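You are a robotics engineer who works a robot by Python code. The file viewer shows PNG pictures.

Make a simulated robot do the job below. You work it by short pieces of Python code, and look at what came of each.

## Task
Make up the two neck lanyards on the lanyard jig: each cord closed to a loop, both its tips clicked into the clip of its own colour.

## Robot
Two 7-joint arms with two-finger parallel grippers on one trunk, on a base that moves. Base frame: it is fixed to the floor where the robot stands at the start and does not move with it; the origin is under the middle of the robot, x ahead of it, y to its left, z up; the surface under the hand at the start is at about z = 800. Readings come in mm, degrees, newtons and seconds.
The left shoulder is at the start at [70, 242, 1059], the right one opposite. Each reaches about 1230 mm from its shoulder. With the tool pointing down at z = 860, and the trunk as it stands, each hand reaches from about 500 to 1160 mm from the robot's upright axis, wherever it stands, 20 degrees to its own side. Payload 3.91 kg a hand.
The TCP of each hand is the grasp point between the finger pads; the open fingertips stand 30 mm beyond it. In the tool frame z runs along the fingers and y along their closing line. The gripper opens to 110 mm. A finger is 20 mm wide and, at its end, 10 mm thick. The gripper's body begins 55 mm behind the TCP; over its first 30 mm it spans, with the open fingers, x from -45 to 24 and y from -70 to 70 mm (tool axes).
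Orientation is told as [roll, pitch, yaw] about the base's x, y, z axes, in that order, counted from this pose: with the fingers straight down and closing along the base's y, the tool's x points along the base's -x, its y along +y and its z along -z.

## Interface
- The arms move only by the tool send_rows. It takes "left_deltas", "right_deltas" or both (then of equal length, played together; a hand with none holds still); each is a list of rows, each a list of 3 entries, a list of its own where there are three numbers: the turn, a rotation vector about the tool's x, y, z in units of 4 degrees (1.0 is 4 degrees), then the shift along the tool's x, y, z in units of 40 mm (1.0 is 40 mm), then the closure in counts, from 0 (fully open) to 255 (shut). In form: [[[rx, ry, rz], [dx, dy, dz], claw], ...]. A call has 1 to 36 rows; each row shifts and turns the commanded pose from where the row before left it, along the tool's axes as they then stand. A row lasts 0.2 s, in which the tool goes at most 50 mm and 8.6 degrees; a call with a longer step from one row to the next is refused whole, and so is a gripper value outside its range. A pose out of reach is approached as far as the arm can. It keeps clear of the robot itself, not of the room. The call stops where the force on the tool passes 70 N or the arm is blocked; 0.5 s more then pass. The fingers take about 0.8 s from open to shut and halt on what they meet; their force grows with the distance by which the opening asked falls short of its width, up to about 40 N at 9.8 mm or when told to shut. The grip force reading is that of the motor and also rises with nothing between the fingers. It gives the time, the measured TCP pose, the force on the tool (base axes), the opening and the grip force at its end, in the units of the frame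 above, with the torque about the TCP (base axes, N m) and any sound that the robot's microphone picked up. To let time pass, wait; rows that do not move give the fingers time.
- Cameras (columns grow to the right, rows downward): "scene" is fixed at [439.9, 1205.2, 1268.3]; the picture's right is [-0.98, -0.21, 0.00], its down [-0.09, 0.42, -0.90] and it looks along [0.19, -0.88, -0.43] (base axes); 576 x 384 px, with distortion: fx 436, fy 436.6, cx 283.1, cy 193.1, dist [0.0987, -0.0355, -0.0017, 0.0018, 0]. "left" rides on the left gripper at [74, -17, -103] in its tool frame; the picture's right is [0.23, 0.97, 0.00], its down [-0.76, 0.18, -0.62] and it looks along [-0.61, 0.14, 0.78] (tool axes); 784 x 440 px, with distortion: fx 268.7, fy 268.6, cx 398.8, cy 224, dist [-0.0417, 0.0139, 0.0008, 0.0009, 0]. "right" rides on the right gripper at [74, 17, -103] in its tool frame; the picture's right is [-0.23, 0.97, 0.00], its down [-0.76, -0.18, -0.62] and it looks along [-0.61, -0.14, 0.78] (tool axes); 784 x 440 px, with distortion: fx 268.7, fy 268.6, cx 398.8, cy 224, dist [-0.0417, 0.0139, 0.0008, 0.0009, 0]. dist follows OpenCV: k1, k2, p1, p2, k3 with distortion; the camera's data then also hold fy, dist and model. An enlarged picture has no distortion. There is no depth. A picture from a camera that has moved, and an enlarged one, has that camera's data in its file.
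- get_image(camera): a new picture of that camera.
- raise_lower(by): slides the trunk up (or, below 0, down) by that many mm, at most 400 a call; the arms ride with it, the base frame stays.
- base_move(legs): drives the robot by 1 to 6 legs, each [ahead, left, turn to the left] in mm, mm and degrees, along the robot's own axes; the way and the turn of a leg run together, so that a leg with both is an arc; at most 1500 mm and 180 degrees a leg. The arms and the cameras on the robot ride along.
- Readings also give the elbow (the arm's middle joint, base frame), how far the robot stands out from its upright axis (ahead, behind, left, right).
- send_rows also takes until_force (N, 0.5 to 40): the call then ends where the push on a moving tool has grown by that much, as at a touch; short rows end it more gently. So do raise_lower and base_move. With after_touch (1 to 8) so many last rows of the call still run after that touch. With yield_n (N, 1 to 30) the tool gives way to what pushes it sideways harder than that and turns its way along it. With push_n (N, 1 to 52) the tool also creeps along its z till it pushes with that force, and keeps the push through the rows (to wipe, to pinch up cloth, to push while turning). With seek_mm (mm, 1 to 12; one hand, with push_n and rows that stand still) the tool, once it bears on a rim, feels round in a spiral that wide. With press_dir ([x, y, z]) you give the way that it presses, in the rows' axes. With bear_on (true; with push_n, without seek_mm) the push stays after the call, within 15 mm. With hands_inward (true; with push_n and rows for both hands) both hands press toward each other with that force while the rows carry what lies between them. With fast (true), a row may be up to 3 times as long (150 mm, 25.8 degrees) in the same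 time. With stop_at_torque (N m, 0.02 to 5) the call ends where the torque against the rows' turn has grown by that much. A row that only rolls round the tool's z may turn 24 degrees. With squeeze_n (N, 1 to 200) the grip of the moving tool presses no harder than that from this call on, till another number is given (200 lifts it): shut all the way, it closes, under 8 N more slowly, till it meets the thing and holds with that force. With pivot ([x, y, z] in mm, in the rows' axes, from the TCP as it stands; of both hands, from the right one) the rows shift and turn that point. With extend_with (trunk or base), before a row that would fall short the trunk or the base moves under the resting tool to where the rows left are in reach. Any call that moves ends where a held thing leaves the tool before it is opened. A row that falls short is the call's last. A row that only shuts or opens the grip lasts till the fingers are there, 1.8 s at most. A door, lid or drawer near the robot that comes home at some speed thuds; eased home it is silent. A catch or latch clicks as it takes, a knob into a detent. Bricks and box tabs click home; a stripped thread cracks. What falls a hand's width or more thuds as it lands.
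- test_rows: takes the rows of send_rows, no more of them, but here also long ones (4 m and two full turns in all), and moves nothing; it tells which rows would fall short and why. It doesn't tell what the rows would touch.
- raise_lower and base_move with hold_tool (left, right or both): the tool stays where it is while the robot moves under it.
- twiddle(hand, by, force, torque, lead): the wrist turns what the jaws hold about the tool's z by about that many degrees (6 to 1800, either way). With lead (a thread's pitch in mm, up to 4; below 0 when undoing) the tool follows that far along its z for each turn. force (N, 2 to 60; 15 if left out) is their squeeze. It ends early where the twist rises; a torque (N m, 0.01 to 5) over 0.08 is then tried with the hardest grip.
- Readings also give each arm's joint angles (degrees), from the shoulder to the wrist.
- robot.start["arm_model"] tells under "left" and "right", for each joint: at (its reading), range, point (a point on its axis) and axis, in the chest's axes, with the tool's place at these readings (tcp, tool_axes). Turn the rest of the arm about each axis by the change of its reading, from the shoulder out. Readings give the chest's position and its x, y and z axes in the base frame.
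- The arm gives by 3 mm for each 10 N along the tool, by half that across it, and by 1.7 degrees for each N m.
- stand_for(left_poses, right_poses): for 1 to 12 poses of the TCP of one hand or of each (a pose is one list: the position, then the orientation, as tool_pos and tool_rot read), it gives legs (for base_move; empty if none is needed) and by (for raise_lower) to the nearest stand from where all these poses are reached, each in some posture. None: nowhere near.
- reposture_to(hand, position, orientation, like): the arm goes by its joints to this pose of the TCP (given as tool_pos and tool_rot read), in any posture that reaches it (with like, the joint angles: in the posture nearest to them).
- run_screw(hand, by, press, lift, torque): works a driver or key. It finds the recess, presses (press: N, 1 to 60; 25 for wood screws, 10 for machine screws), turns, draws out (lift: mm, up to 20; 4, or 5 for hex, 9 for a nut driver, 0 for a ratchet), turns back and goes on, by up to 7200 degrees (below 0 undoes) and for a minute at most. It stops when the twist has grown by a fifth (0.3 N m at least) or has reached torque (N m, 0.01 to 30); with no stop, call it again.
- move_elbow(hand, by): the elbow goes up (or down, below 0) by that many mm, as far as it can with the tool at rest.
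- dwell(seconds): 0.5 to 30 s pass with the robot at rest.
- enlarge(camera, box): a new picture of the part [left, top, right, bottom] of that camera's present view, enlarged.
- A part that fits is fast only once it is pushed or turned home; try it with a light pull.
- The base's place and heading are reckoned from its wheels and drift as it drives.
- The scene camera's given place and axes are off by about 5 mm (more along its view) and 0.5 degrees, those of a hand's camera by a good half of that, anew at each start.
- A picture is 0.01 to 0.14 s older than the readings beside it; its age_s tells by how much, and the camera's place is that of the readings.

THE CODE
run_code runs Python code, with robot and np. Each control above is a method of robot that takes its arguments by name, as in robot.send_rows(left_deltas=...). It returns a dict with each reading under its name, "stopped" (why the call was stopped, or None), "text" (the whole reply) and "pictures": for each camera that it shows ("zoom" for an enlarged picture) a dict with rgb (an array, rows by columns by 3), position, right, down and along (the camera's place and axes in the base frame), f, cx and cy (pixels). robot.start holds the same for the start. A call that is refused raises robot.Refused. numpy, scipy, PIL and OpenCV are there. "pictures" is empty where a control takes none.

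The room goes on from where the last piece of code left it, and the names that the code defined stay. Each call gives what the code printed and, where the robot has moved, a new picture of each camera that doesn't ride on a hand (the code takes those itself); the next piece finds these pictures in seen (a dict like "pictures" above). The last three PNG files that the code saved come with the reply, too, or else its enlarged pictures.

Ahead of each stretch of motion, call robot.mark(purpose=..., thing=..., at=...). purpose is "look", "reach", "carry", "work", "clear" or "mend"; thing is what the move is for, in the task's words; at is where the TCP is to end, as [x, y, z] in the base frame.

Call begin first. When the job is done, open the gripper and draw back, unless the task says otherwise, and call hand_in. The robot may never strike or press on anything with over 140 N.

Request:
begin()

```text
The code runs in /workdir/runs/start0.
t: 0.0
left_tool_pos: [493.0, 606.7, 1076.8]
left_tool_rot: [0.0, -0.1, 0.0]
left_force: [-0.7, 0.1, -0.1]
left_moment: [-0.02, 0.02, 0.03]
left_width: 109.8
left_gripper_force: 0.0
left_joint angles: [-40.1, 85.8, 68.6, 119.7, 101.5, -115.9, 28.7]
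left_elbow: [75.6, 784.7, 1046.8]
right_tool_pos: [702.7, 124.9, 1129.3]
right_tool_rot: [-0.1, 0.1, -0.1]
right_force: [0.3, 0.8, 0.3]
right_moment: [-0.01, 0.02, 0.0]
right_width: 110.1
right_gripper_force: 0.1
right_joint angles: [96.8, 13.4, -69.2, 93.4, -81.9, 111.5, -97.3]
right_elbow: [600.7, -333.5, 1137.6]
trunk travel left (down, up): [-504.0, 436.0]
robot x, y, heading: [-3.1, 1.9, 0.1]
stands out: [754.0, 270.0, 870.0, 413.0]
chest position: [7.4, 5.8, 1058.5]
chest axes: [[1.0, 0.0, -0.0077], [0.0, 1.0, -0.0047], [0.0077, 0.0047, 1.0]]
at 0 s; pictures: scene
```

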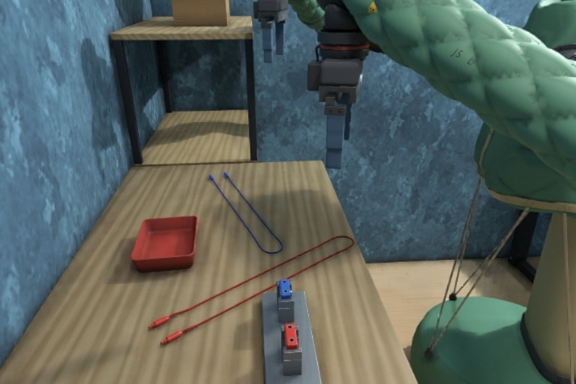

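```python
import numpy as np, cv2
from PIL import Image
print(robot.start.keys())
print(robot.start['text'])
print(robot.start['arm_model'])
for c in ['left','right']:
    r=robot.get_image(camera=c)
    p=r['pictures'][c]
    print({k:v for k,v in p.items() if k!='rgb'})
    Image.fromarray(p['rgb']).save(f'{c}0.png')
r=robot.enlarge(camera='scene',box=[230,260,350,384])
p=r['pictures']['zoom']; print({k:v for k,v in p.items() if k!='rgb'}, p['rgb'].shape)
Image.fromarray(p['rgb']).save('z0.png')
```

```text
dict_keys(['stopped', 'text', 't', 'left_tool_pos', 'left_tool_rot', 'left_force', 'left_moment', 'left_width', 'left_gripper_force', 'left_joint angles', 'left_elbow', 'right_tool_pos', 'right_tool_rot', 'right_force', 'right_moment', 'right_width', 'right_gripper_force', 'right_joint angles', 'right_elbow', 'trunk travel left (down, up)', 'robot x, y, heading', 'stands out', 'chest position', 'chest axes', 'pictures', 'arm_model'])
t: 0.0
left_tool_pos: [493.0, 606.7, 1076.8]
left_tool_rot: [0.0, -0.1, 0.0]
left_force: [-0.7, 0.1, -0.1]
left_moment: [-0.02, 0.02, 0.03]
left_width: 109.8
left_gripper_force: 0.0
left_joint angles: [-40.1, 85.8, 68.6, 119.7, 101.5, -115.9, 28.7]
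left_elbow: [75.6, 784.7, 1046.8]
right_tool_pos: [702.7, 124.9, 1129.3]
right_tool_rot: [-0.1, 0.1, -0.1]
right_force: [0.3, 0.8, 0.3]
right_moment: [-0.01, 0.02, 0.0]
right_width: 110.1
right_gripper_force: 0.1
right_joint angles: [96.8, 13.4, -69.2, 93.4, -81.9, 111.5, -97.3]
right_elbow: [600.7, -333.5, 1137.6]
trunk travel left (down, up): [-504.0, 436.0]
robot x, y, heading: [-3.1, 1.9, 0.1]
stands out: [754.0, 270.0, 870.0, 413.0]
chest position: [7.4, 5.8, 1058.5]
chest axes: [[1.0, 0.0, -0.0077], [0.0, 1.0, -0.0047], [0.0077, 0.0047, 1.0]]
{'left': {'at': [-40.14, 85.82, 68.59, 119.66, 101.55, -115.85, 28.75], 'range': [[-66.0, 170.0], [-23.0, 147.0], [-147.0, 147.0], [2.0, 144.0], [-164.0, 164.0], [-115.0, 115.0], [-172.0, 172.0]], 'point': [[61.8, 150.9, 1.9], [61.8, 237.5, 2.3], [54.2, 399.4, -6.0], [69.1, 779.4, -7.5], [208.6, 743.1, 70.6], [474.2, 594.8, 221.2], [475.0, 595.3, 166.2]], 'axis': [[0.0, -1.0, -0.0047], [0.7695, 0.003, -0.6387], [0.0465, -0.9976, 0.0513], [0.4838, -0.0225, -0.8749], [-0.7825, 0.4367, -0.4439], [-0.4809, -0.8766, -0.0147], [-0.0147, -0.0087, 0.9999]], 'slides': [False, False, False, False, False, False, False], 'tcp': [477.0, 596.5, 31.3], 'tool_axes': [[-0.9999, 0.0002, -0.0147], [0.0001, 1.0, 0.0087], [0.0147, 0.0087, -0.9999]]}, 'right': {'at': [96.79, 13.44, -69.19, 93.4, -81.9, 111.52, -97.33], 'range': [[-66.0, 170.0], [-23.0, 147.0], [-147.0, 147.0], [2.0, 144.0], [-164.0, 164.0], [-115.0, 115.0], [-172.0, 172.0]], 'point': [[61.8, -160.9, 0.5], [61.8, -247.5, 0.1], [218.3, -285.3, 19.7], [590.0, -339.8, 79.9], [644.2, -199.5, 145.3], [682.6, 112.7, 273.0], [683.4, 113.1, 218.0]], 'axis': [[0.0, -1.0, -0.0047], [0.1258, 0.0047, -0.992], [0.9649, -0.2329, 0.1213], [-0.1995, -0.3498, 0.9153], [0.1133, 0.9196, 0.3761], [-0.9917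, 0.1277, -0.0135], [0.0147, 0.0082, -0.9999]], 'slides': [False, False, False, False, False, False, False], 'tcp': [685.4, 114.2, 83.0], 'tool_axes': [[-0.9999, 0.0, -0.0147], [-0.0001, 1.0, 0.0082], [0.0147, 0.0082, -0.9999]]}}
{'position': array([ 419.3,  591.2, 1177.3]), 'right': array([-0.2273,  0.9739,  0.    ]), 'down': array([0.7622, 0.1778, 0.6224]), 'along': array([ 0.6061,  0.1414, -0.7827]), 'f': 268.7, 'cx': 398.8, 'cy': 224.0, 'fy': 268.6, 'dist': array([-0.0417,  0.0139,  0.0008,  0.0009,  0.    ]), 'model': 'radial', 'age_s': 0.015}
{'position': array([ 629.5,  142. , 1231.4]), 'right': array([ 2.268e-01,  9.739e-01, -4.000e-04]), 'down': array([ 0.762 , -0.1772,  0.6228]), 'along': array([ 0.6065, -0.1415, -0.7824]), 'f': 268.7, 'cx': 398.8, 'cy': 224.0, 'fy': 268.6, 'dist': array([-0.0417,  0.0139,  0.0008,  0.0009,  0.    ]), 'model': 'radial', 'age_s': 0.035}
{'position': array([ 439.9, 1205.2, 1268.3]), 'right': array([-0.9773, -0.212 ,  0.    ]), 'down': array([-0.0921,  0.4247, -0.9006]), 'along': array([ 0.191 , -0.8802, -0.4346]), 'f': 1380.3, 'cx': 266.5, 'cy': -210.8, 'age_s': 0.025} (384, 576, 3)
at 0 s; pictures: left0.png, right0.png, z0.png
```

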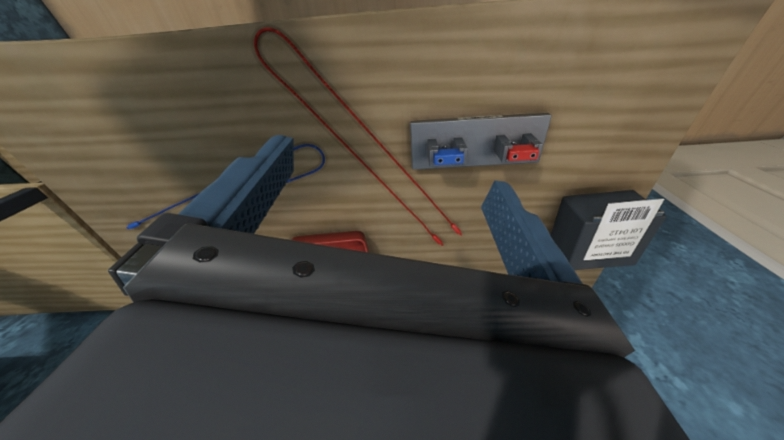

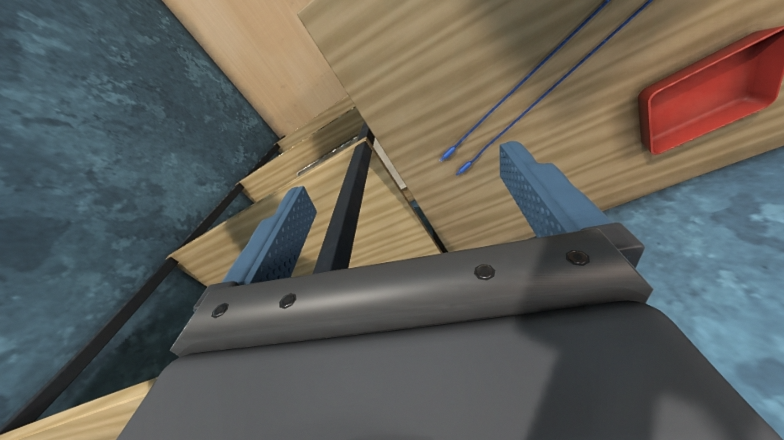

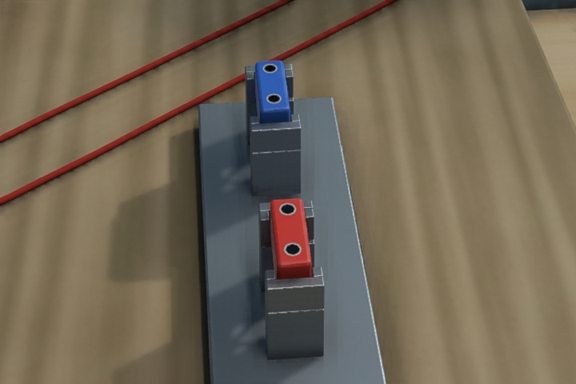

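```python
Z={}
def zoom(cam,box,name,save=True):
    r=robot.enlarge(camera=cam,box=box)
    p=r['pictures']['zoom']
    Z[name]=p
    if save: Image.fromarray(p['rgb']).save(name+'.png')
    print(name,{k:v for k,v in p.items() if k!='rgb'}, p['rgb'].shape)
    return p
zoom('left',[405,100,555,184],'l_jig')
zoom('left',[385,190,495,252],'l_red')
zoom('scene',[130,295,220,355],'s_red')
```

```text
l_jig {'position': array([ 419.3,  591.2, 1177.3]), 'right': array([-0.2273,  0.9739,  0.    ]), 'down': array([0.7622, 0.1778, 0.6224]), 'along': array([ 0.6061,  0.1414, -0.7827]), 'f': 1377.1, 'cx': -31.7, 'cy': 648.7, 'age_s': 0.015} (443, 784, 3)
l_red {'position': array([ 419.3,  591.2, 1177.3]), 'right': array([-0.2273,  0.9739,  0.    ]), 'down': array([0.7622, 0.1778, 0.6224]), 'along': array([ 0.6061,  0.1414, -0.7827]), 'f': 1907.5, 'cx': 97.7, 'cy': 243.2, 'age_s': 0.015} (443, 784, 3)
s_red {'position': array([ 439.9, 1205.2, 1268.3]), 'right': array([-0.9773, -0.212 ,  0.    ]), 'down': array([-0.0921,  0.4247, -0.9006]), 'along': array([ 0.191 , -0.8802, -0.4346]), 'f': 2825.3, 'cx': 979.8, 'cy': -651.4, 'age_s': 0.025} (384, 576, 3)
at 0 s; pictures: l_jig.png, l_red.png, s_red.png
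```

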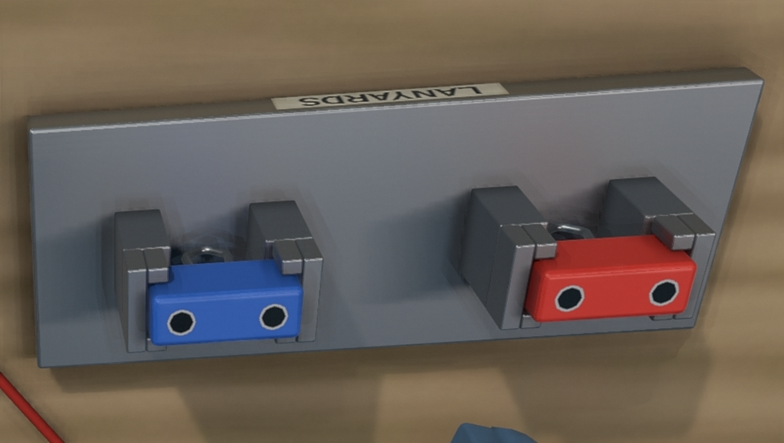

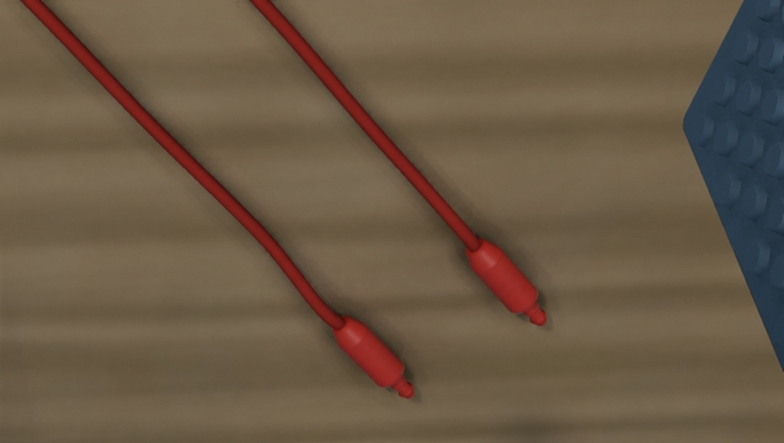

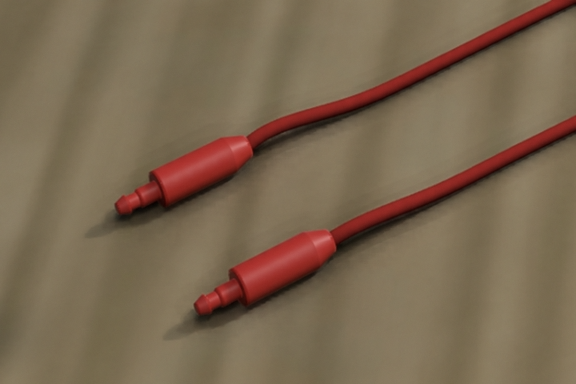

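```python
zoom('right',[410,125,520,187],'r_blue')
zoom('scene',[180,155,270,215],'s_blue')
zoom('scene',[230,272,350,380],'s_jig')
```

```text
r_blue {'position': array([ 629.5,  142. , 1231.4]), 'right': array([ 2.268e-01,  9.739e-01, -4.000e-04]), 'down': array([ 0.762 , -0.1772,  0.6228]), 'along': array([ 0.6065, -0.1415, -0.7824]), 'f': 1881.1, 'cx': -77.0, 'cy': 702.6, 'age_s': 0.035} (443, 784, 3)
s_blue {'position': array([ 439.9, 1205.2, 1268.3]), 'right': array([-0.9773, -0.212 ,  0.    ]), 'down': array([-0.0921,  0.4247, -0.9006]), 'along': array([ 0.191 , -0.8802, -0.4346]), 'f': 2795.4, 'cx': 658.9, 'cy': 243.5, 'age_s': 0.025} (384, 576, 3)
s_jig {'position': array([ 439.9, 1205.2, 1268.3]), 'right': array([-0.9773, -0.212 ,  0.    ]), 'down': array([-0.0921,  0.4247, -0.9006]), 'along': array([ 0.191 , -0.8802, -0.4346]), 'f': 1585.7, 'cx': 263.3, 'cy': -285.1, 'age_s': 0.025} (384, 576, 3)
at 0 s; pictures: r_blue.png, s_blue.png, s_jig.png
```

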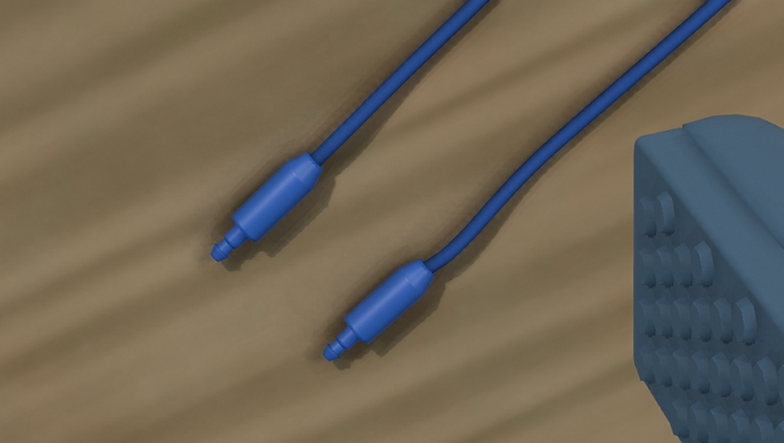

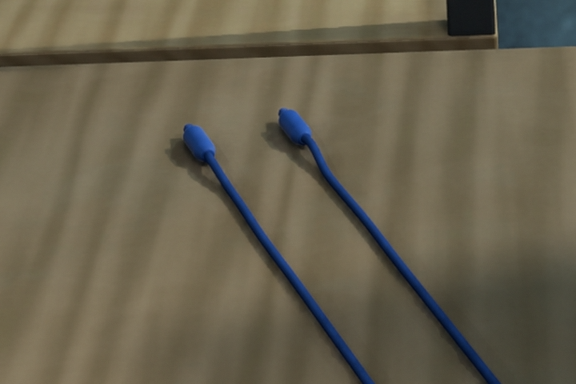

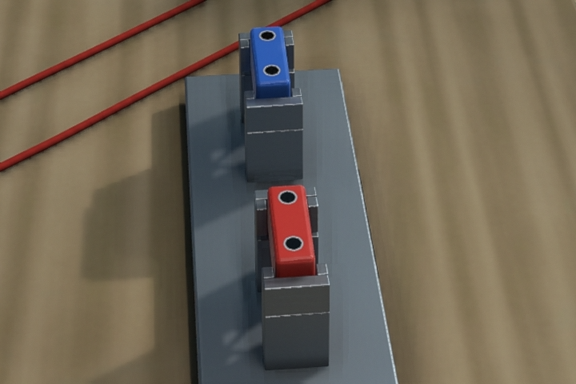

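```python
def ray(p,u,v):
    if 'dist' in p and p.get('dist') is not None:
        K=np.array([[p['f'],0,p['cx']],[0,p.get('fy',p['f']),p['cy']],[0,0,1]])
        x,y=cv2.undistortPoints(np.array([[[u,v]]],float),K,np.array(p['dist'],float))[0,0]
    else:
        x=(u-p['cx'])/p['f']; y=(v-p['cy'])/p['f']
    d=x*np.array(p['right'])+y*np.array(p['down'])+np.array(p['along'])
    return np.array(p['position'],float), d/np.linalg.norm(d)
def tri(*obs):
    A=np.zeros((3,3));b=np.zeros(3);rs=[]
    for p,u,v in obs:
        o,d=ray(p,u,v);M=np.eye(3)-np.outer(d,d);A+=M;b+=M@o;rs.append((o,M))
    X=np.linalg.solve(A,b)
    return X,[round(float(np.linalg.norm(M@(X-o))),2) for o,M in rs]
def onz(p,u,v,z):
    o,d=ray(p,u,v);return o+d*(z-o[2])/d[2]
def proj(p,X):
    d=np.array(X,float)-p['position'];x=d@p['right']/(d@p['along']);y=d@p['down']/(d@p['along'])
    if 'dist' in p:
        k1,k2,p1,p2,k3=p['dist'];r2=x*x+y*y;k=1+k1*r2+k2*r2*r2+k3*r2**3
        x,y=x*k+2*p1*x*y+p2*(r2+2*x*x),y*k+p1*(r2+2*y*y)+2*p2*x*y
    return np.array([p['cx']+p['f']*x,p['cy']+p.get('fy',p['f'])*y])
np.set_printoptions(precision=2,suppress=True,linewidth=160)
L=Z['l_jig'];S=Z['s_jig']
for n,a,b in [('b1',(181,322),(267.5,35.5)),('b2',(273,316.5),(271.5,70.5)),('r1',(569,298),(287.5,197.5)),('r2',(664,292),(293.5,243.5))]:
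    print(n,tri((L,*a),(S,*b)))
print('plate',tri((L,30,131),(S,339,70)),tri((L,39,367),(S,186,77)))
L=Z['l_red'];S=Z['s_red']
for n,a,b in [('A nose',(409,395),(118,207)),('A rear',(339,323),(251,144)),('B nose',(541,322),(197,307)),('B rear',(474,246),(333,238))]:
    print(n,tri((L,*a),(S,*b)))
L=Z['r_blue'];S=Z['s_blue']
for n,a,b in [('C nose',(215,258),(282,111)),('C rear',(316,160),(305,139)),('D nose',(327,358),(187,127)),('D rear',(428,267),(208,157))]:
    print(n,tri((L,*a),(S,*b)))
S0=robot.start['pictures']['scene']
for n,uv in dict(redbend=(352,240),bluebend=(273,253),traya=(133,268),trayb=(193,267),trayc=(198,218),tl=(133,165),tr=(322,161),tr2=(420,383)).items(): print(n,onz(S0,*uv,802))
```

```text
b1 (array([552.9 , 676.77, 858.4 ]), [0.13, 0.13])
b2 (array([546.49, 698.64, 858.11]), [0.07, 0.07])
r1 (array([525.63, 768.16, 857.59]), [0.07, 0.07])
r2 (array([518.96, 790.15, 857.59]), [0.13, 0.13])
plate (array([529.68, 633.78, 811.4 ]), [0.93, 0.93]) (array([595.4 , 653.54, 811.4 ]), [0.2, 0.2])
A nose (array([743.36, 752.71, 801.  ]), [0.68, 0.68])
A rear (array([722.54, 726.42, 801.31]), [0.4, 0.4])
B nose (array([710.99, 777.84, 800.88]), [0.72, 0.72])
B rear (array([690.19, 751.72, 801.46]), [0.43, 0.43])
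C nose (array([835.79, 164.85, 802.86]), [5.87, 5.87])
C rear (array([816.55, 191.31, 802.74]), [5.84, 5.84])
D nose (array([869.36, 188.82, 802.78]), [5.8, 5.8])
D rear (array([850.28, 215.33, 802.16]), [5.89, 5.89])
redbend [463.9  442.94 802.  ]
bluebend [607.88 522.42 802.  ]
traya [843.21 621.15 802.  ]
trayb [739.31 596.74 802.  ]
trayc [800.75 423.25 802.  ]
tl [1094.8   173.68  802.  ]
tr [580.03  28.18 802.  ]
tr2 [355.86 769.13 802.  ]
at 0 s; pictures: none, as the robot has not moved
```

```python
zoom('scene',[290,105,386,175],'s_fing')
zoom('left',[440,170,570,290],'l_fing')
zoom('left',[420,215,475,250],'l_red2')
```

```text
s_fing {'position': array([ 439.9, 1205.2, 1268.3]), 'right': array([-0.98, -0.21,  0.  ]), 'down': array([-0.09,  0.42, -0.9 ]), 'along': array([ 0.19, -0.88, -0.43]), 'f': 2406.5, 'cx': -12.9, 'cy': 482.9, 'age_s': 0.025} (384, 576, 3)
l_fing {'position': array([ 419.3,  591.2, 1177.3]), 'right': array([-0.23,  0.97,  0.  ]), 'down': array([0.76, 0.18, 0.62]), 'along': array([ 0.61,  0.14, -0.78]), 'f': 977.1, 'cx': 0.9, 'cy': 199.8, 'age_s': 0.015} (443, 784, 3)
l_red2 {'position': array([ 419.3,  591.2, 1177.3]), 'right': array([-0.23,  0.97,  0.  ]), 'down': array([0.76, 0.18, 0.62]), 'along': array([ 0.61,  0.14, -0.78]), 'f': 3395.1, 'cx': -225.1, 'cy': 114.2, 'age_s': 0.015} (443, 784, 3)
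at 0 s; pictures: s_fing.png, l_fing.png, l_red2.png
```

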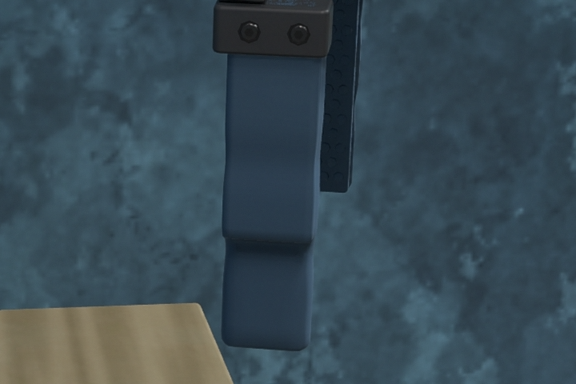

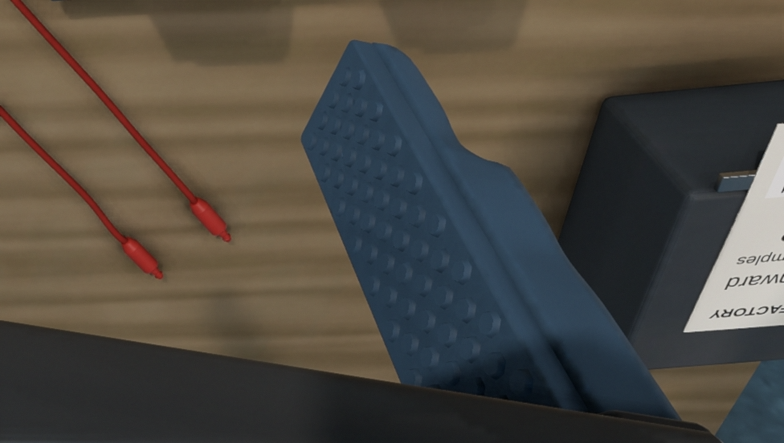

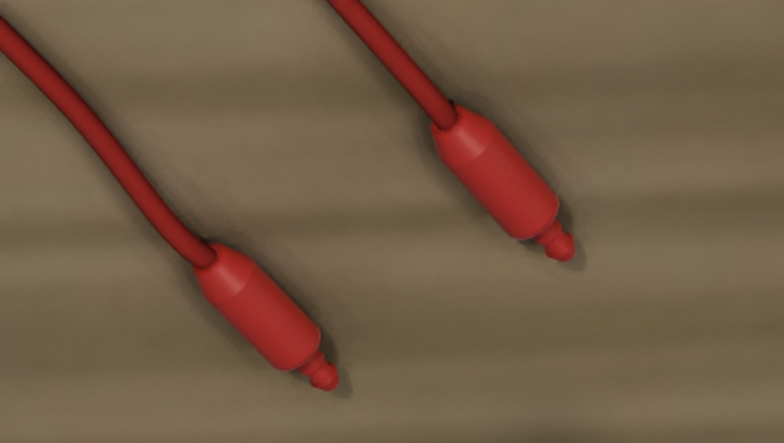

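```python
from scipy.spatial.transform import Rotation as Rot, Slerp
from scipy.optimize import least_squares, minimize
def unit(v): v=np.array(v,float); return v/np.linalg.norm(v)
def projN(p,X):
    d=np.array(X,float)-p['position'];w=d@p['along'];x=d@p['right']/w;y=d@p['down']/w
    if 'dist' in p:
        k1,k2,p1,p2,k3=p['dist'];r2=x*x+y*y;k=1+k1*r2+k2*r2*r2+k3*r2**3
        x,y=x*k+2*p1*x*y+p2*(r2+2*x*x),y*k+p1*(r2+2*y*y)+2*p2*x*y
    return np.stack([p['cx']+p['f']*x,p['cy']+p.get('fy',p['f'])*y],-1)
def circ(c,a,r,n=32):
    e1=unit(np.cross(a,[0.3,0.5,0.81]));e2=np.cross(a,e1);t=np.linspace(0,2*np.pi,n,endpoint=False)[:,None]
    return c+r*(np.cos(t)*e1+np.sin(t)*e2)
def cmask(rgb,col):
    f=rgb.astype(float)+1
    if col=='red': return np.clip((f[...,0]/f[...,1]-1.45)/0.5,0,1)
    return np.clip((f[...,2]/f[...,0]-1.0)/0.7,0,1)
def sil(p,F,a,segs,k=3):
    H,W=p['rgb'].shape[:2];m=np.zeros((H*k,W*k),np.uint8)
    for s0,r0,s1,r1 in segs:
        P=projN(p,np.vstack([circ(F+s0*a,a,r0),circ(F+s1*a,a,r1)]))
        h=cv2.convexHull(((P+0.5)*k*16-8).astype(np.int32));cv2.fillConvexPoly(m,h,255,cv2.LINE_8,4)
    return cv2.resize(m,(W,H),interpolation=cv2.INTER_AREA)/255.
def segs(R=4.5,Lc=18,Lt=5,rr=3.2,Lp=10,rp=2.3):
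    return [(-Lc-Lt,rr,-Lc,R),(-Lc,R,0,R),(0,rp,Lp-2,rp),(Lp-2,rp,Lp,rp*0.55),(-Lc-Lt-4,1.8,-Lc-Lt,1.8)]
def adir(az,el=0): az,el=np.radians([az,el]); return np.array([np.cos(az)*np.cos(el),np.sin(az)*np.cos(el),np.sin(el)])
def draw(p,F,a,sg,img=None):
    img=p['rgb'].copy() if img is None else img
    for s0,r0,s1,r1 in sg:
        for s,r in((s0,r0),(s1,r1)):
            cv2.polylines(img,[(projN(p,circ(F+s*a,a,r))*16).astype(np.int32)],True,(255,255,0),1,cv2.LINE_AA,4)
    return img
views=[Z['l_red2'],Z['s_red']]
ms=[cv2.GaussianBlur(cmask(p['rgb'],'red'),(0,0),1) for p in views]
FA=np.array([737.2,744.9,801.1]);FB=np.array([704.8,770,801.1])
def cost(x):
    out=[]
    sg=segs(*x[10:])
    for i,(p,m) in enumerate(zip(views,ms)):
        off=np.array([0,0,0.]) if i==0 else x[8]*p['right']
        tot=np.zeros_like(m);roi=np.zeros_like(m)
        for F,az,F0 in((x[0:3],x[3],FA),(x[4:7],x[7],FB)):
            tot=np.maximum(tot,sil(p,F+off,adir(az),sg,2))
        out.append(((cv2.GaussianBlur(tot,(0,0),1)-m)*rois[i]).ravel()[::3])
    return np.concatenate(out)
rois=[np.maximum(*[sil(p,F,adir(51.6),[(-20,8,13,8)],1) for F in(FA,FB)]) for p in views]
x0=np.array([*FA,51.6,*FB,51.6,0,0,4.5,18,5,3.2,10,2.3])
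def lsq(cost,x0,steps,it=12):
    x=np.array(x0,float);steps=np.array(steps,float)
    for _ in range(it):
        r=cost(x);J=np.stack([(cost(x+np.eye(len(x))[i]*steps[i])-cost(x-np.eye(len(x))[i]*steps[i]))/2 for i in range(len(x))],1)
        d=-np.linalg.solve(J.T@J+1e-2*np.eye(len(x)),J.T@r);d=np.clip(d,-5,5);x=x+d*steps
        if abs(d).max()<0.05:break
    return x,float((cost(x)**2).sum())
x,c=lsq(cost,x0,[.2,.2,.2,.5]*2+[.2,.2]+[.1,.3,.3,.1,.2,.1],8);print(x,c)
for i,p in enumerate(views):
    off=0 if i==0 else x[8]*p['right']
    im=draw(p,x[0:3]+off,adir(x[3]),segs(*x[10:]));im=draw(p,x[4:7]+off,adir(x[7]),segs(*x[10:]),im);Image.fromarray(im).save(f'o{i}.png')
TIPFIT=x.copy()
```

```text
[735.91 744.92 801.32  52.78 703.63 770.07 801.22  52.5   -1.65   0.     4.52  17.73   5.19   2.76  10.     2.22] 50.71338689749776
at 0 s; pictures: o0.png, o1.png
```

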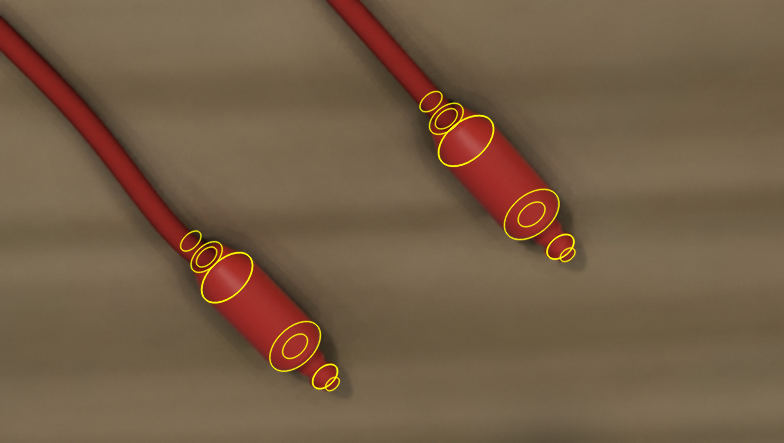

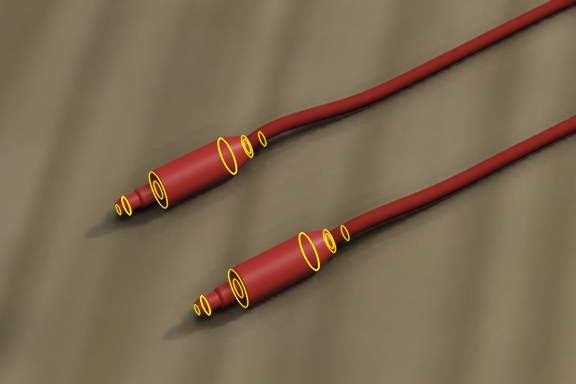

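```python
R0=np.diag([-1.,1,-1]);UP=np.array([0,0,1.])
def r2R(rot): return Rot.from_euler('xyz',rot,degrees=True).as_matrix()@R0
def R2r(R): return Rot.from_matrix(R@R0.T).as_euler('xyz',degrees=True)
ST={'last':robot.start}
def pose(h,r=None):
    r=r or ST['last'];return np.array(r[h+'_tool_pos'],float),r2R(r[h+'_tool_rot'])
AL=np.radians(15)
a_t=np.array([-np.cos(AL),0,np.sin(AL)]);up_t=np.array([-np.sin(AL),0,-np.cos(AL)])
F_t0=np.array([10,0,30.])+22*a_t+3.9*up_t
def Rtip(a,u,at=None):
    "tool rotation such that the tip axis is a and the hand leans to side u"
    at=a_t if at is None else unit(at)
    ut=unit(up_t-(up_t@at)*at);a=unit(a);u=unit(u-(u@a)*a)
    return np.stack([a,u,np.cross(a,u)],1)@np.stack([at,ut,np.cross(at,ut)],1).T
def pick_pose(F,az):
    R=Rtip(adir(az),UP);return np.array(F)-R@F_t0,R
def ins_pose(F,psi,Ft=None,at=None):
    R=Rtip(-UP,-adir(psi),at);return np.array(F)-R@(F_t0 if Ft is None else Ft),R
def rows_from(P,claws):
    rows=[]
    for (p0,Ra),(p1,Rb),c in zip(P[:-1],P[1:],claws):
        rows.append([(Rot.from_matrix(Ra.T@Rb).as_rotvec(degrees=True)/4).tolist(),(Ra.T@(p1-p0)/40).tolist(),float(c)])
    return rows
def cl(w): return float(np.clip(255*(1-w/110),0,255))
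H={'b1':np.array([552.9,676.8,858.2]),'b2':np.array([546.5,698.6,858.2]),'r1':np.array([525.6,768.2,857.7]),'r2':np.array([519,790.2,857.7])}
FA=TIPFIT[0:3];FB=TIPFIT[4:7]
def swing(F0,az,F1,dyaw,n,Ft=None):
    out=[]
    for s in np.linspace(0,1,n+1)[1:]:
        y=az+dyaw*s;a=adir(y,-90*s);u=adir(y,90-90*s);R=Rtip(a,u);out.append((F0+(F1-F0)*s-R@F_t0,R))
    return out
for psi in(330,343,360,410):
    P=[pose('left'),pick_pose(FB+60*UP,52.5),pick_pose(FB,52.5),pick_pose(FB+40*UP,52.5)]+swing(FB+40*UP,52.5,H['r1']+30*UP,psi-232.5,8)+[ins_pose(H['r1'],psi)]
    r=robot.test_rows(left_deltas=rows_from(P,[0]*40));print(psi,R2r(P[-1][1]),P[-1][0],r['text'][:600])
FD=np.array([863.5,197,801.3])
for psi in(50,65,80):
    P=[pose('right'),pick_pose(FD+60*UP,-54),pick_pose(FD,-54),pick_pose(FD+40*UP,-54)]+swing(FD+40*UP,-54,H['b2']+30*UP,psi-126,8)+[ins_pose(H['b2'],psi)]
    r=robot.test_rows(right_deltas=rows_from(P,[0]*40));print(psi,R2r(P[-1][1]),P[-1][0],r['text'][:600])
print(r.keys())
```

```text
330 [ -0.  75. 150.] [501.64 782.03 877.81] every row is in reach
343 [  0.  75. 163.] [499.14 776.29 877.81] every row is in reach
360 [  0.  75. 180.] [497.93 768.2  877.81] every row is in reach
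410 [   0.   75. -130.] [507.82 747.01 877.81] every row is in reach
50 [   0.   75. -130.] [528.72 677.41 878.31] right hand would fall short: row 11, 12 (row 11: joint 2, 5 at its end (1 is at the shoulder); short by 38.0 mm and 8.0 degrees; no clear posture reaches the last pose from here; it does with the base 71.0 mm ahead and 71.0 to the left; it does with the tool turned by [20.0, -9.0, 21.0] degrees about the base axes; with extend_with the robot looks for a place from which the rows are in reach)
65 [   0.   75. -115.] [534.81 673.53 878.31] right hand would fall short: row 11, 12 (row 11: joint 2, 5 at its end (1 is at the shoulder); short by 9.0 mm and 2.0 degrees; the last pose is in reach with the trunk moved by 100.0 mm; with extend_with the robot looks for a place from which the rows are in reach)
80 [   0.   75. -100.] [541.7  671.35 878.31] every row is in reach
dict_keys(['stopped', 'text', 'every row is in reach', 'pictures'])
at 0 s; pictures: scene
```

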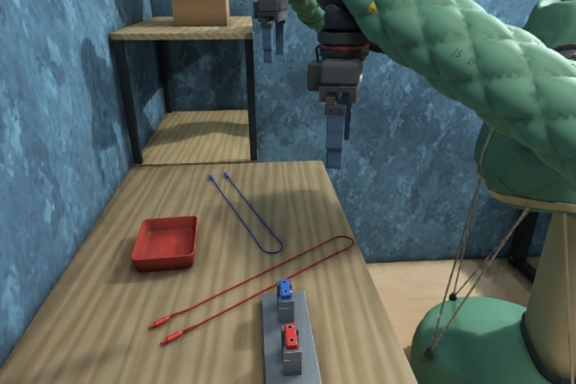

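```python
AM=robot.start['arm_model']
def fk(h,q,r=None):
    r=r or ST['last'];m=AM[h];R=np.eye(3);t=np.zeros(3);pts=[]
    for i in range(7):
        pt=np.array(m['point'][i]);pts.append(R@pt+t)
        Ri=Rot.from_rotvec(unit(m['axis'][i])*np.radians(q[i]-m['at'][i])).as_matrix()
        t=t+R@(pt-Ri@pt);R=R@Ri
    C=np.array(r['chest axes']).T;c=np.array(r['chest position'])
    return C@(R@np.array(m['tcp'])+t)+c,C@R@np.array(m['tool_axes']).T,[C@p+c for p in pts]
def ik(h,p,R,q0):
    q=np.array(q0,float);rg=np.array(AM[h]['range'])
    def e(q):
        a,b,_=fk(h,q);return np.r_[(p-a)/5,Rot.from_matrix(R@b.T).as_rotvec(degrees=True)]
    for _ in range(60):
        r=e(q)
        if np.abs(r).max()<0.02:break
        J=np.stack([(r-e(q+np.eye(7)[i]*.01))/.01 for i in range(7)],1)
        w=np.clip(np.minimum(q-rg[:,0],rg[:,1]-q)/25,0.05,1)
        d=w*(J.T@np.linalg.solve((J*w)@J.T+1e-2*np.eye(6),r));d*=min(1,6/np.abs(d).max());q=np.clip(q+d,rg[:,0],rg[:,1])
    return q,np.abs(e(q)).max()
def lerp(A,B,n):
    s=Slerp([0,1],Rot.from_matrix([A[1],B[1]]));return [(A[0]+(B[0]-A[0])*t,s(t).as_matrix()) for t in np.linspace(0,1,n+1)[1:]]
def trace(h,P,q=None,every=False):
    q=ST['last'][h+'_joint angles'] if q is None else q
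    for i,(A,B) in enumerate(zip(P[:-1],P[1:])):
        for p,R in lerp(A,B,4): q,e=ik(h,p,R,q)
        if every or i in(1,len(P)-2):
            pts=fk(h,q)[2];print('  ',i,q.round(0),round(e,2),'elbow',pts[3].round(0),'wrist',pts[5].round(0))
    return q
print(fk('left',robot.start['left_joint angles'])[:2])
for psi in(330,343,360):
    P=[pose('left'),pick_pose(FB+60*UP,52.5),pick_pose(FB,52.5),pick_pose(FB+40*UP,52.5)]+swing(FB+40*UP,52.5,H['r1']+30*UP,psi-232.5,8)+[ins_pose(H['r1'],psi)]
    print('L red',psi);trace('left',P,every=psi==343)
for psi in(80,95):
    P=[pose('right'),pick_pose(FD+60*UP,-54),pick_pose(FD,-54),pick_pose(FD+40*UP,-54)]+swing(FD+40*UP,-54,H['b2']+30*UP,psi-126,8)+[ins_pose(H['b2'],psi)]
    print('R blue',psi);trace('right',P)
for psi in(50,-17):
    P=[pose('left'),pick_pose(FD+60*UP,-54),pick_pose(FD,-54),pick_pose(FD+40*UP,-54)]+swing(FD+40*UP,-54,H['b2']+30*UP,psi-126,8)+[ins_pose(H['b2'],psi)]
    print('L blue',psi);trace('left',P);print(robot.test_rows(left_deltas=rows_from(P,[0]*40))['text'])
```

```text
(array([ 484.35,  602.5 , 1083.54]), array([[-1.  ,  0.  ,  0.01],
       [ 0.  ,  1.  ,  0.01],
       [-0.01,  0.01, -1.  ]]))
L red 330
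   1 [-53.  99.  43.  95.  80. -73.  67.] 0.0 elbow [ 173.  774. 1102.] wrist [ 661.  715. 1012.]
   11 [-44.  54.  57. 104. 127. -54. 118.] 0.01 elbow [-117.  700.  834.] wrist [343. 874. 927.]
L red 343
   0 [-50.  98.  47.  95.  81. -79.  65.] 0.0 elbow [ 166.  775. 1106.] wrist [ 661.  715. 1072.]
   1 [-53.  99.  43.  95.  80. -73.  67.] 0.0 elbow [ 173.  774. 1102.] wrist [ 661.  715. 1012.]
   2 [-51.  98.  46.  95.  81. -77.  66.] 0.01 elbow [ 167.  775. 1104.] wrist [ 661.  715. 1052.]
   3 [-51.  99.  47.  91.  92. -84.  74.] 0.0 elbow [ 173.  773. 1109.] wrist [ 671.  745. 1068.]
   4 [-51.  98.  48.  87. 102. -87.  83.] 0.0 elbow [ 162.  776. 1102.] wrist [ 662.  786. 1074.]
   5 [-50.  94.  49.  86. 111. -88.  92.] 0.0 elbow [ 135.  781. 1082.] wrist [ 633.  829. 1073.]
   6 [-49.  88.  51.  87. 118. -85. 102.] 0.0 elbow [  90.  785. 1047.] wrist [ 584.  865. 1063.]
   7 [-48.  80.  54.  91. 121. -79. 112.] 0.0 elbow [ 34. 781. 997.] wrist [ 521.  886. 1045.]
   8 [-46.  70.  57.  96. 121. -70. 121.] 0.0 elbow [-28. 763. 939.] wrist [ 450.  887. 1021.]
   9 [-46.  61.  60. 104. 119. -58. 129.] 0.0 elbow [-87. 731. 881.] wrist [382. 868. 991.]
   10 [-45.  52.  61. 111. 113. -43. 135.] 0.01 elbow [-139.  688.  829.] wrist [324. 830. 957.]
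   11 [-45.  50.  58. 111. 113. -42. 133.] 0.02 elbow [-141.  680.  817.] wrist [324. 830. 927.]
L red 360
   1 [-53.  99.  43.  95.  80. -73.  67.] 0.0 elbow [ 173.  774. 1102.] wrist [ 661.  715. 1012.]
   11 [-48.  49.  58. 119.  82. -30. 165.] 0.02 elbow [-165.  671.  823.] wrist [315. 768. 927.]
R blue 80
   1 [  81.   -1.  -82.   68. -115.  102.  -60.] 0.0 elbow [ 604. -196.  980.] wrist [ 823.  253. 1013.]
   11 [  60.  -23.  -78.   76. -145.   31.   23.] 0.01 elbow [495.   1. 827.] wrist [510. 491. 928.]
R blue 95
   1 [  81.   -1.  -82.   68. -115.  102.  -60.] 0.0 elbow [ 604. -196.  980.] wrist [ 823.  253. 1013.]
   11 [  61.  -23.  -76.   71. -106.   30.  -18.] 0.0 elbow [499.   1. 834.] wrist [565. 488. 928.]
L blue 50
   1 [-65. 142.  49.  95. 111. -49. -10.] 0.0 elbow [ 482.  555. 1221.] wrist [ 823.  253. 1012.]
   11 [-41.  65.  34. 135.  -3. -81. -99.] 0.02 elbow [-43. 744. 884.] wrist [411. 537. 928.]
every row is in reach
L blue -17
   1 [-65. 142.  49.  95. 111. -49. -10.] 0.0 elbow [ 482.  555. 1221.] wrist [ 823.  253. 1012.]
   11 [ -66.   61.   63.  124.   75.  -10. -172.] 11.55 elbow [-140.  731.  948.] wrist [359. 706. 956.]
left hand would fall short: row 11, 12 (row 11: joint 1, 7 at its end (1 is at the shoulder); short by 47.0 mm and 12.0 degrees; another posture of the arm reaches the last pose; with extend_with the robot looks for a place from which the rows are in reach)
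at 0 s; pictures: scene
```

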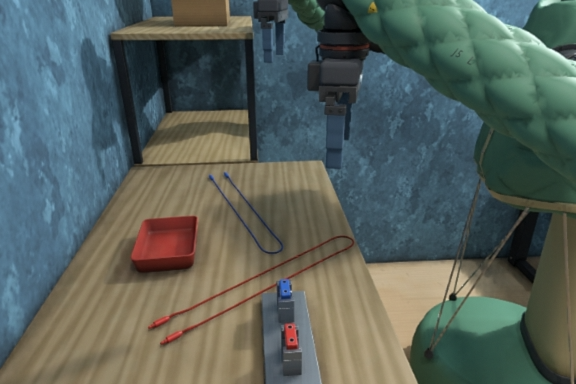

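```python
from scipy.ndimage import gaussian_filter1d
def plan(P,mm=32,deg=6.5,smooth=0.0,nmin=3):
    "rows along the waypoints P, corners rounded, eased at both ends"
    L=[max(np.linalg.norm(b[0]-a[0])/mm,np.degrees(Rot.from_matrix(a[1].T@b[1]).magnitude())/deg,1e-3) for a,b in zip(P[:-1],P[1:])]
    S=np.r_[0,np.cumsum(L)];n=max(nmin,int(np.ceil(S[-1]+2)))
    v=np.ones(n)
    if n>=6: v[[0,-1]]=.35;v[[1,-2]]=.7
    elif n>=3: v[[0,-1]]=.55
    t=np.r_[0,np.cumsum(v)]/v.sum()*S[-1];t[-1]=S[-1]
    sl=Slerp(S,Rot.from_matrix([p[1] for p in P]));X=np.array([p[0] for p in P])
    out=[]
    for ti in t:
        w=min(smooth,ti,S[-1]-ti);ts=np.clip(ti+w*np.linspace(-1,1,9),0,S[-1])
        out.append((np.stack([np.interp(ts,S,X[:,k]) for k in range(3)],1).mean(0),sl(ts).mean().as_matrix()))
    return out
CL={'left':0.,'right':0.}
def brief(r,h='left'):
    print('t',r['t'],'stopped',r['stopped'],'pos',r[h+'_tool_pos'],'rot',r[h+'_tool_rot'],'F',r[h+'_force'],'M',r[h+'_moment'],'w',r[h+'_width'],'gf',r[h+'_gripper_force'],'q',r[h+'_joint angles'],'elbow',r[h+'_elbow'])
    for l in r['text'].split('\n'):
        if not l.startswith(('t:','left_','right_','trunk','robot x','stands','chest')): print('   >',l)
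def send(h,rows,**kw):
    r=robot.send_rows(**{h+'_deltas':rows},**kw);ST['last']=r;CL[h]=rows[-1][2];brief(r,h);return r
def go(h,W,claw=None,mm=32,deg=6.5,smooth=1.0,nmin=3,cl_from=0.0,cl_to=0.8,start=None,**kw):
    Q=plan([start or pose(h)]+list(W),mm,deg,smooth,nmin);n=len(Q)-1
    c1=CL[h] if claw is None else claw
    claws=CL[h]+(c1-CL[h])*np.clip((np.arange(1,n+1)/n-cl_from)/(cl_to-cl_from),0,1)
    r=send(h,rows_from(Q,claws),**kw);p,R=pose(h)
    print('  rows',n,'err',(p-W[-1][0]).round(2),Rot.from_matrix(R@W[-1][1].T).as_rotvec(degrees=True).round(2))
    return r
def shot(cam,name,save=True):
    p=robot.get_image(camera=cam)['pictures'][cam];Z[name]=p;p['pose']=pose('left');FULL[cam]=p
    if save: Image.fromarray(p['rgb']).save(name+'.png')
    return p
FULL={'scene':robot.start['pictures']['scene']}
def zat(cam,X,half,name,save=True):
    u,v=proj(FULL[cam],X);H_,W_=FULL[cam]['rgb'].shape[:2];hw=half;hh=half*H_/W_
    u=np.clip(u,hw,W_-hw);v=np.clip(v,hh,H_-hh)
    p=robot.enlarge(camera=cam,box=[int(round(u-hw)),int(round(v-hh)),int(round(u+hw)),int(round(v+hh))])['pictures']['zoom'];Z[name]=p;p['pose']=pose('left');p['cam']=cam
    if save: Image.fromarray(p['rgb']).save(name+'.png')
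    return p
for n in('l_jig','l_red','l_red2','l_fing'): Z[n]['pose']=pose('left',robot.start);Z[n]['cam']='left'
T=pick_pose(FB+40*UP,52.5)
robot.mark(purpose='reach',thing='red cord tip',at=T[0].tolist())
go('left',[pick_pose(FB+90*UP-10*adir(52.5),52.5),T],claw=cl(28),smooth=1.5)
shot('left','h1');zat('left',(FB+FA)/2,90,'h1z');zat('scene',(FB+FA)/2+15*UP,60,'h1s')
```

```text
t 3.7 stopped None pos [690.2, 754.7, 868.2] rot [0.0, -14.8, 52.2] F [0.7, 0.1, 0.3] M [0.01, 0.0, -0.03] w 28.1 gf 0.0 q [-49.3, 96.9, 45.1, 96.9, 79.9, -78.3, 66.2] elbow [154.5, 776.6, 1101.0]
   > left joints allow a turn about the tool's z of: [230.0, -100.0]
  rows 13 err [-1.19  0.58 -0.69] [-0.16  0.12 -0.3 ]
at 4 s; pictures: scene, h1.png, h1z.png, h1s.png
```

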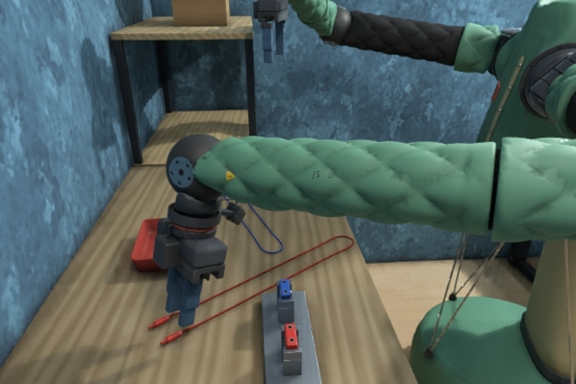

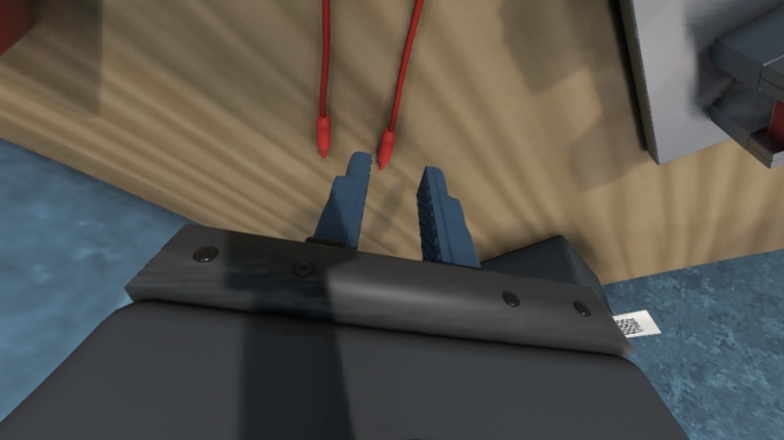

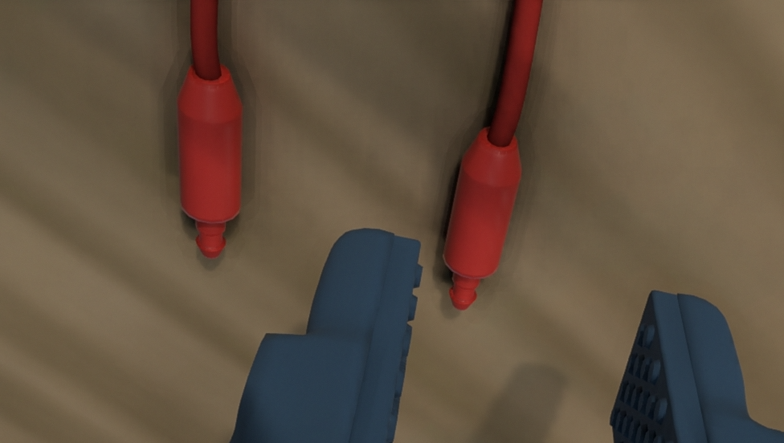

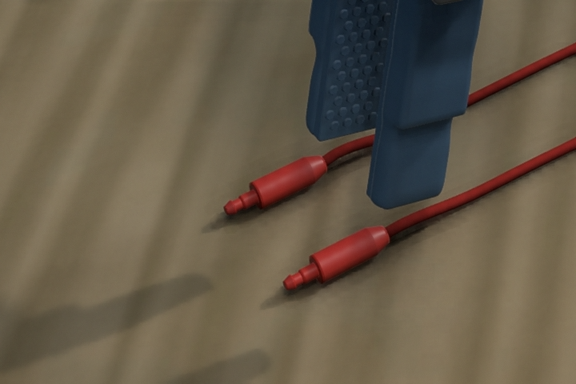

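```python
p=Z['h1z'];tp,tR=p['pose']
print('cam in tool',tR.T@(p['position']-tp),tR.T@p['right'],tR.T@p['down'],tR.T@p['along'])
for n in('h1z','h1s'):
  for sx in(10,-10):
    for sy in(-14.05,14.05): print(n,sx,sy,proj(Z[n],tp+tR@[sx,sy,30]))
p=Z['l_fing'];tp0,tR0=p['pose']
for sx in(10,-10): print('l_fing',sx,proj(p,tp0+tR0@[sx,54.9,30]))
SG=segs(4.5,18,5,2.9,10,2.22)
def fit_tip(ps,col,F,az,el=0,free=(0,1,2,3),it=10,occ=None):
    ms=[cv2.GaussianBlur(cmask(p['rgb'],col),(0,0),1) for p in ps]
    x=np.array([*F,az,el],float);free=list(free)
    for grow in(9,7):
        rois=[sil(p,x[:3],adir(x[3],x[4]),[(-20,grow,13,grow)],1)*(1 if occ is None else occ(p)) for p in ps]
        def cost(y):
            z=x.copy();z[free]=y
            return np.concatenate([((cv2.GaussianBlur(sil(p,z[:3],adir(z[3],z[4]),SG,2),(0,0),1)-m))[roi>0.5] for p,m,roi in zip(ps,ms,rois)])
        y,c=lsq(cost,x[free],np.array([.2,.2,.2,.5,.5])[free],it);x[free]=y
    return x,c
for F in(FA,FB):
    print(fit_tip([Z['h1z']],'red',F,52.5,free=(0,1,3)),fit_tip([Z['h1z']],'red',F,52.5),fit_tip([Z['h1z'],Z['l_red2']],'red',F,52.5))
zat('left',tp+tR@[0,0,30],55,'h1f');zat('scene',tp+tR@[0,0,30],35,'h1g');
```

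```text
cam in tool [  73.67  -16.32 -101.17] [0.23 0.97 0.  ] [-0.76  0.18 -0.62] [-0.61  0.14  0.78]
h1z 10 -14.05 [438.65 274.05]
h1z 10 14.05 [657.96 321.25]
h1z -10 -14.05 [412.21 409.32]
h1z -10 14.05 [615.29 449.49]
h1s 10 -14.05 [356.26 122.95]
h1s 10 14.05 [401.55 172.12]
h1s -10 -14.05 [295.37 137.51]
h1s -10 14.05 [339.71 188.22]
l_fing 10 [351.37  69.36]
l_fing -10 [298.06 170.64]
(array([740.63, 742.9 , 801.32,  52.45,   0.  ]), 4444.5099379298235) (array([749.33, 749.35, 788.09,  52.56,   0.  ]), 3521.6038794889896) (array([750.87, 752.17, 784.04,  53.61,   0.  ]), 5912.056620727917)
(array([707.49, 766.81, 801.22,  53.58,   0.  ]), 3745.9525714112324) (array([717.69, 783.84, 782.11,  57.18,   0.  ]), 2944.438804431236) (array([713.5 , 776.25, 788.16,  52.66,   0.  ]), 3606.5489434173073)
at 4 s; pictures: h1f.png, h1g.png
```

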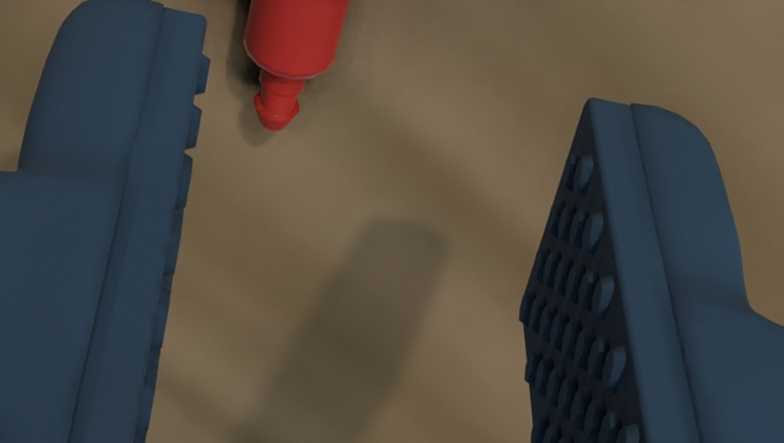

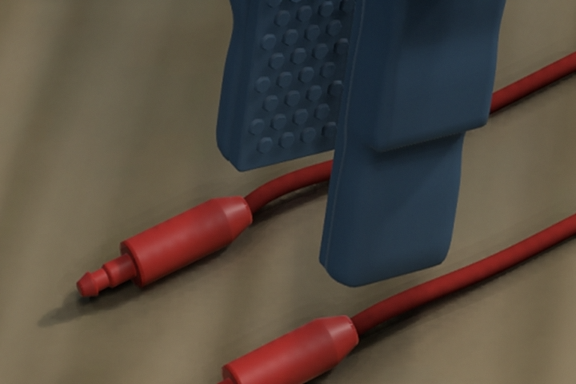

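```python
def fit_from_px(p,col,nose,rear,z=801,free=(0,1,2,3)):
    A=onz(p,*nose,z);B=onz(p,*rear,z);a=unit(A-B);az=np.degrees(np.arctan2(a[1],a[0]));F=(A+B)/2+6.5*a
    return fit_tip([p],col,F,az,free=free)
OBS=[]  # (picture, point name, u, v, sigma px)
def add_tip(pn,name,col,nose,rear):
    p=Z[pn];x,c=fit_from_px(p,col,nose,rear);a=adir(x[3]);print(pn,name,x,round(c,1))
    s=p['f']/np.linalg.norm(x[:3]-p['position'])*0.15
    OBS.append((pn,name+'n',*proj(p,x[:3]+10*a),s));OBS.append((pn,name+'r',*proj(p,x[:3]-23*a),s));return x
xa=add_tip('h1z','A','red',(211,250),(207,75));xb=add_tip('h1z','B','red',(462,304),(502,138))
im=draw(Z['h1z'],xa[:3],adir(xa[3]),SG);im=draw(Z['h1z'],xb[:3],adir(xb[3]),SG,im);Image.fromarray(im).save('o0.png')
add_tip('l_red2','A','red',(331,384),(206,257));add_tip('l_red2','B','red',(567,255),(446,118))
add_tip('s_red','A','red',(118,208),(248,146));add_tip('s_red','B','red',(197,308),(330,240))
zoom('scene',[230,272,350,380],'tmp',False)
Image.fromarray(Z['s_fing']['rgb']).resize((1152,768),Image.BICUBIC).save('o1.png')
Image.fromarray(Z['h1g']['rgb']).resize((1152,768),Image.BICUBIC).save('o2.png')
```

```text
h1z A [745.6  744.2  799.55  52.42   0.  ] 24.3
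h1z B [712.52 769.07 799.96  52.28   0.  ] 106.5
l_red2 A [737.22 745.58 799.86  52.69   0.  ] 33.9
l_red2 B [704.68 770.78 799.88  52.56   0.  ] 30.5
s_red A [737.42 745.59 801.59  52.72   0.  ] 41.6
s_red B [704.53 771.5  802.43  52.59   0.  ] 40.0
tmp {'position': array([ 439.9, 1205.2, 1268.3]), 'right': array([-0.98, -0.21,  0.  ]), 'down': array([-0.09,  0.42, -0.9 ]), 'along': array([ 0.19, -0.88, -0.43]), 'f': 1585.7, 'cx': 263.3, 'cy': -285.1, 'age_s': 0.023} (384, 576, 3)
at 4 s; pictures: o0.png, o1.png, o2.png
```

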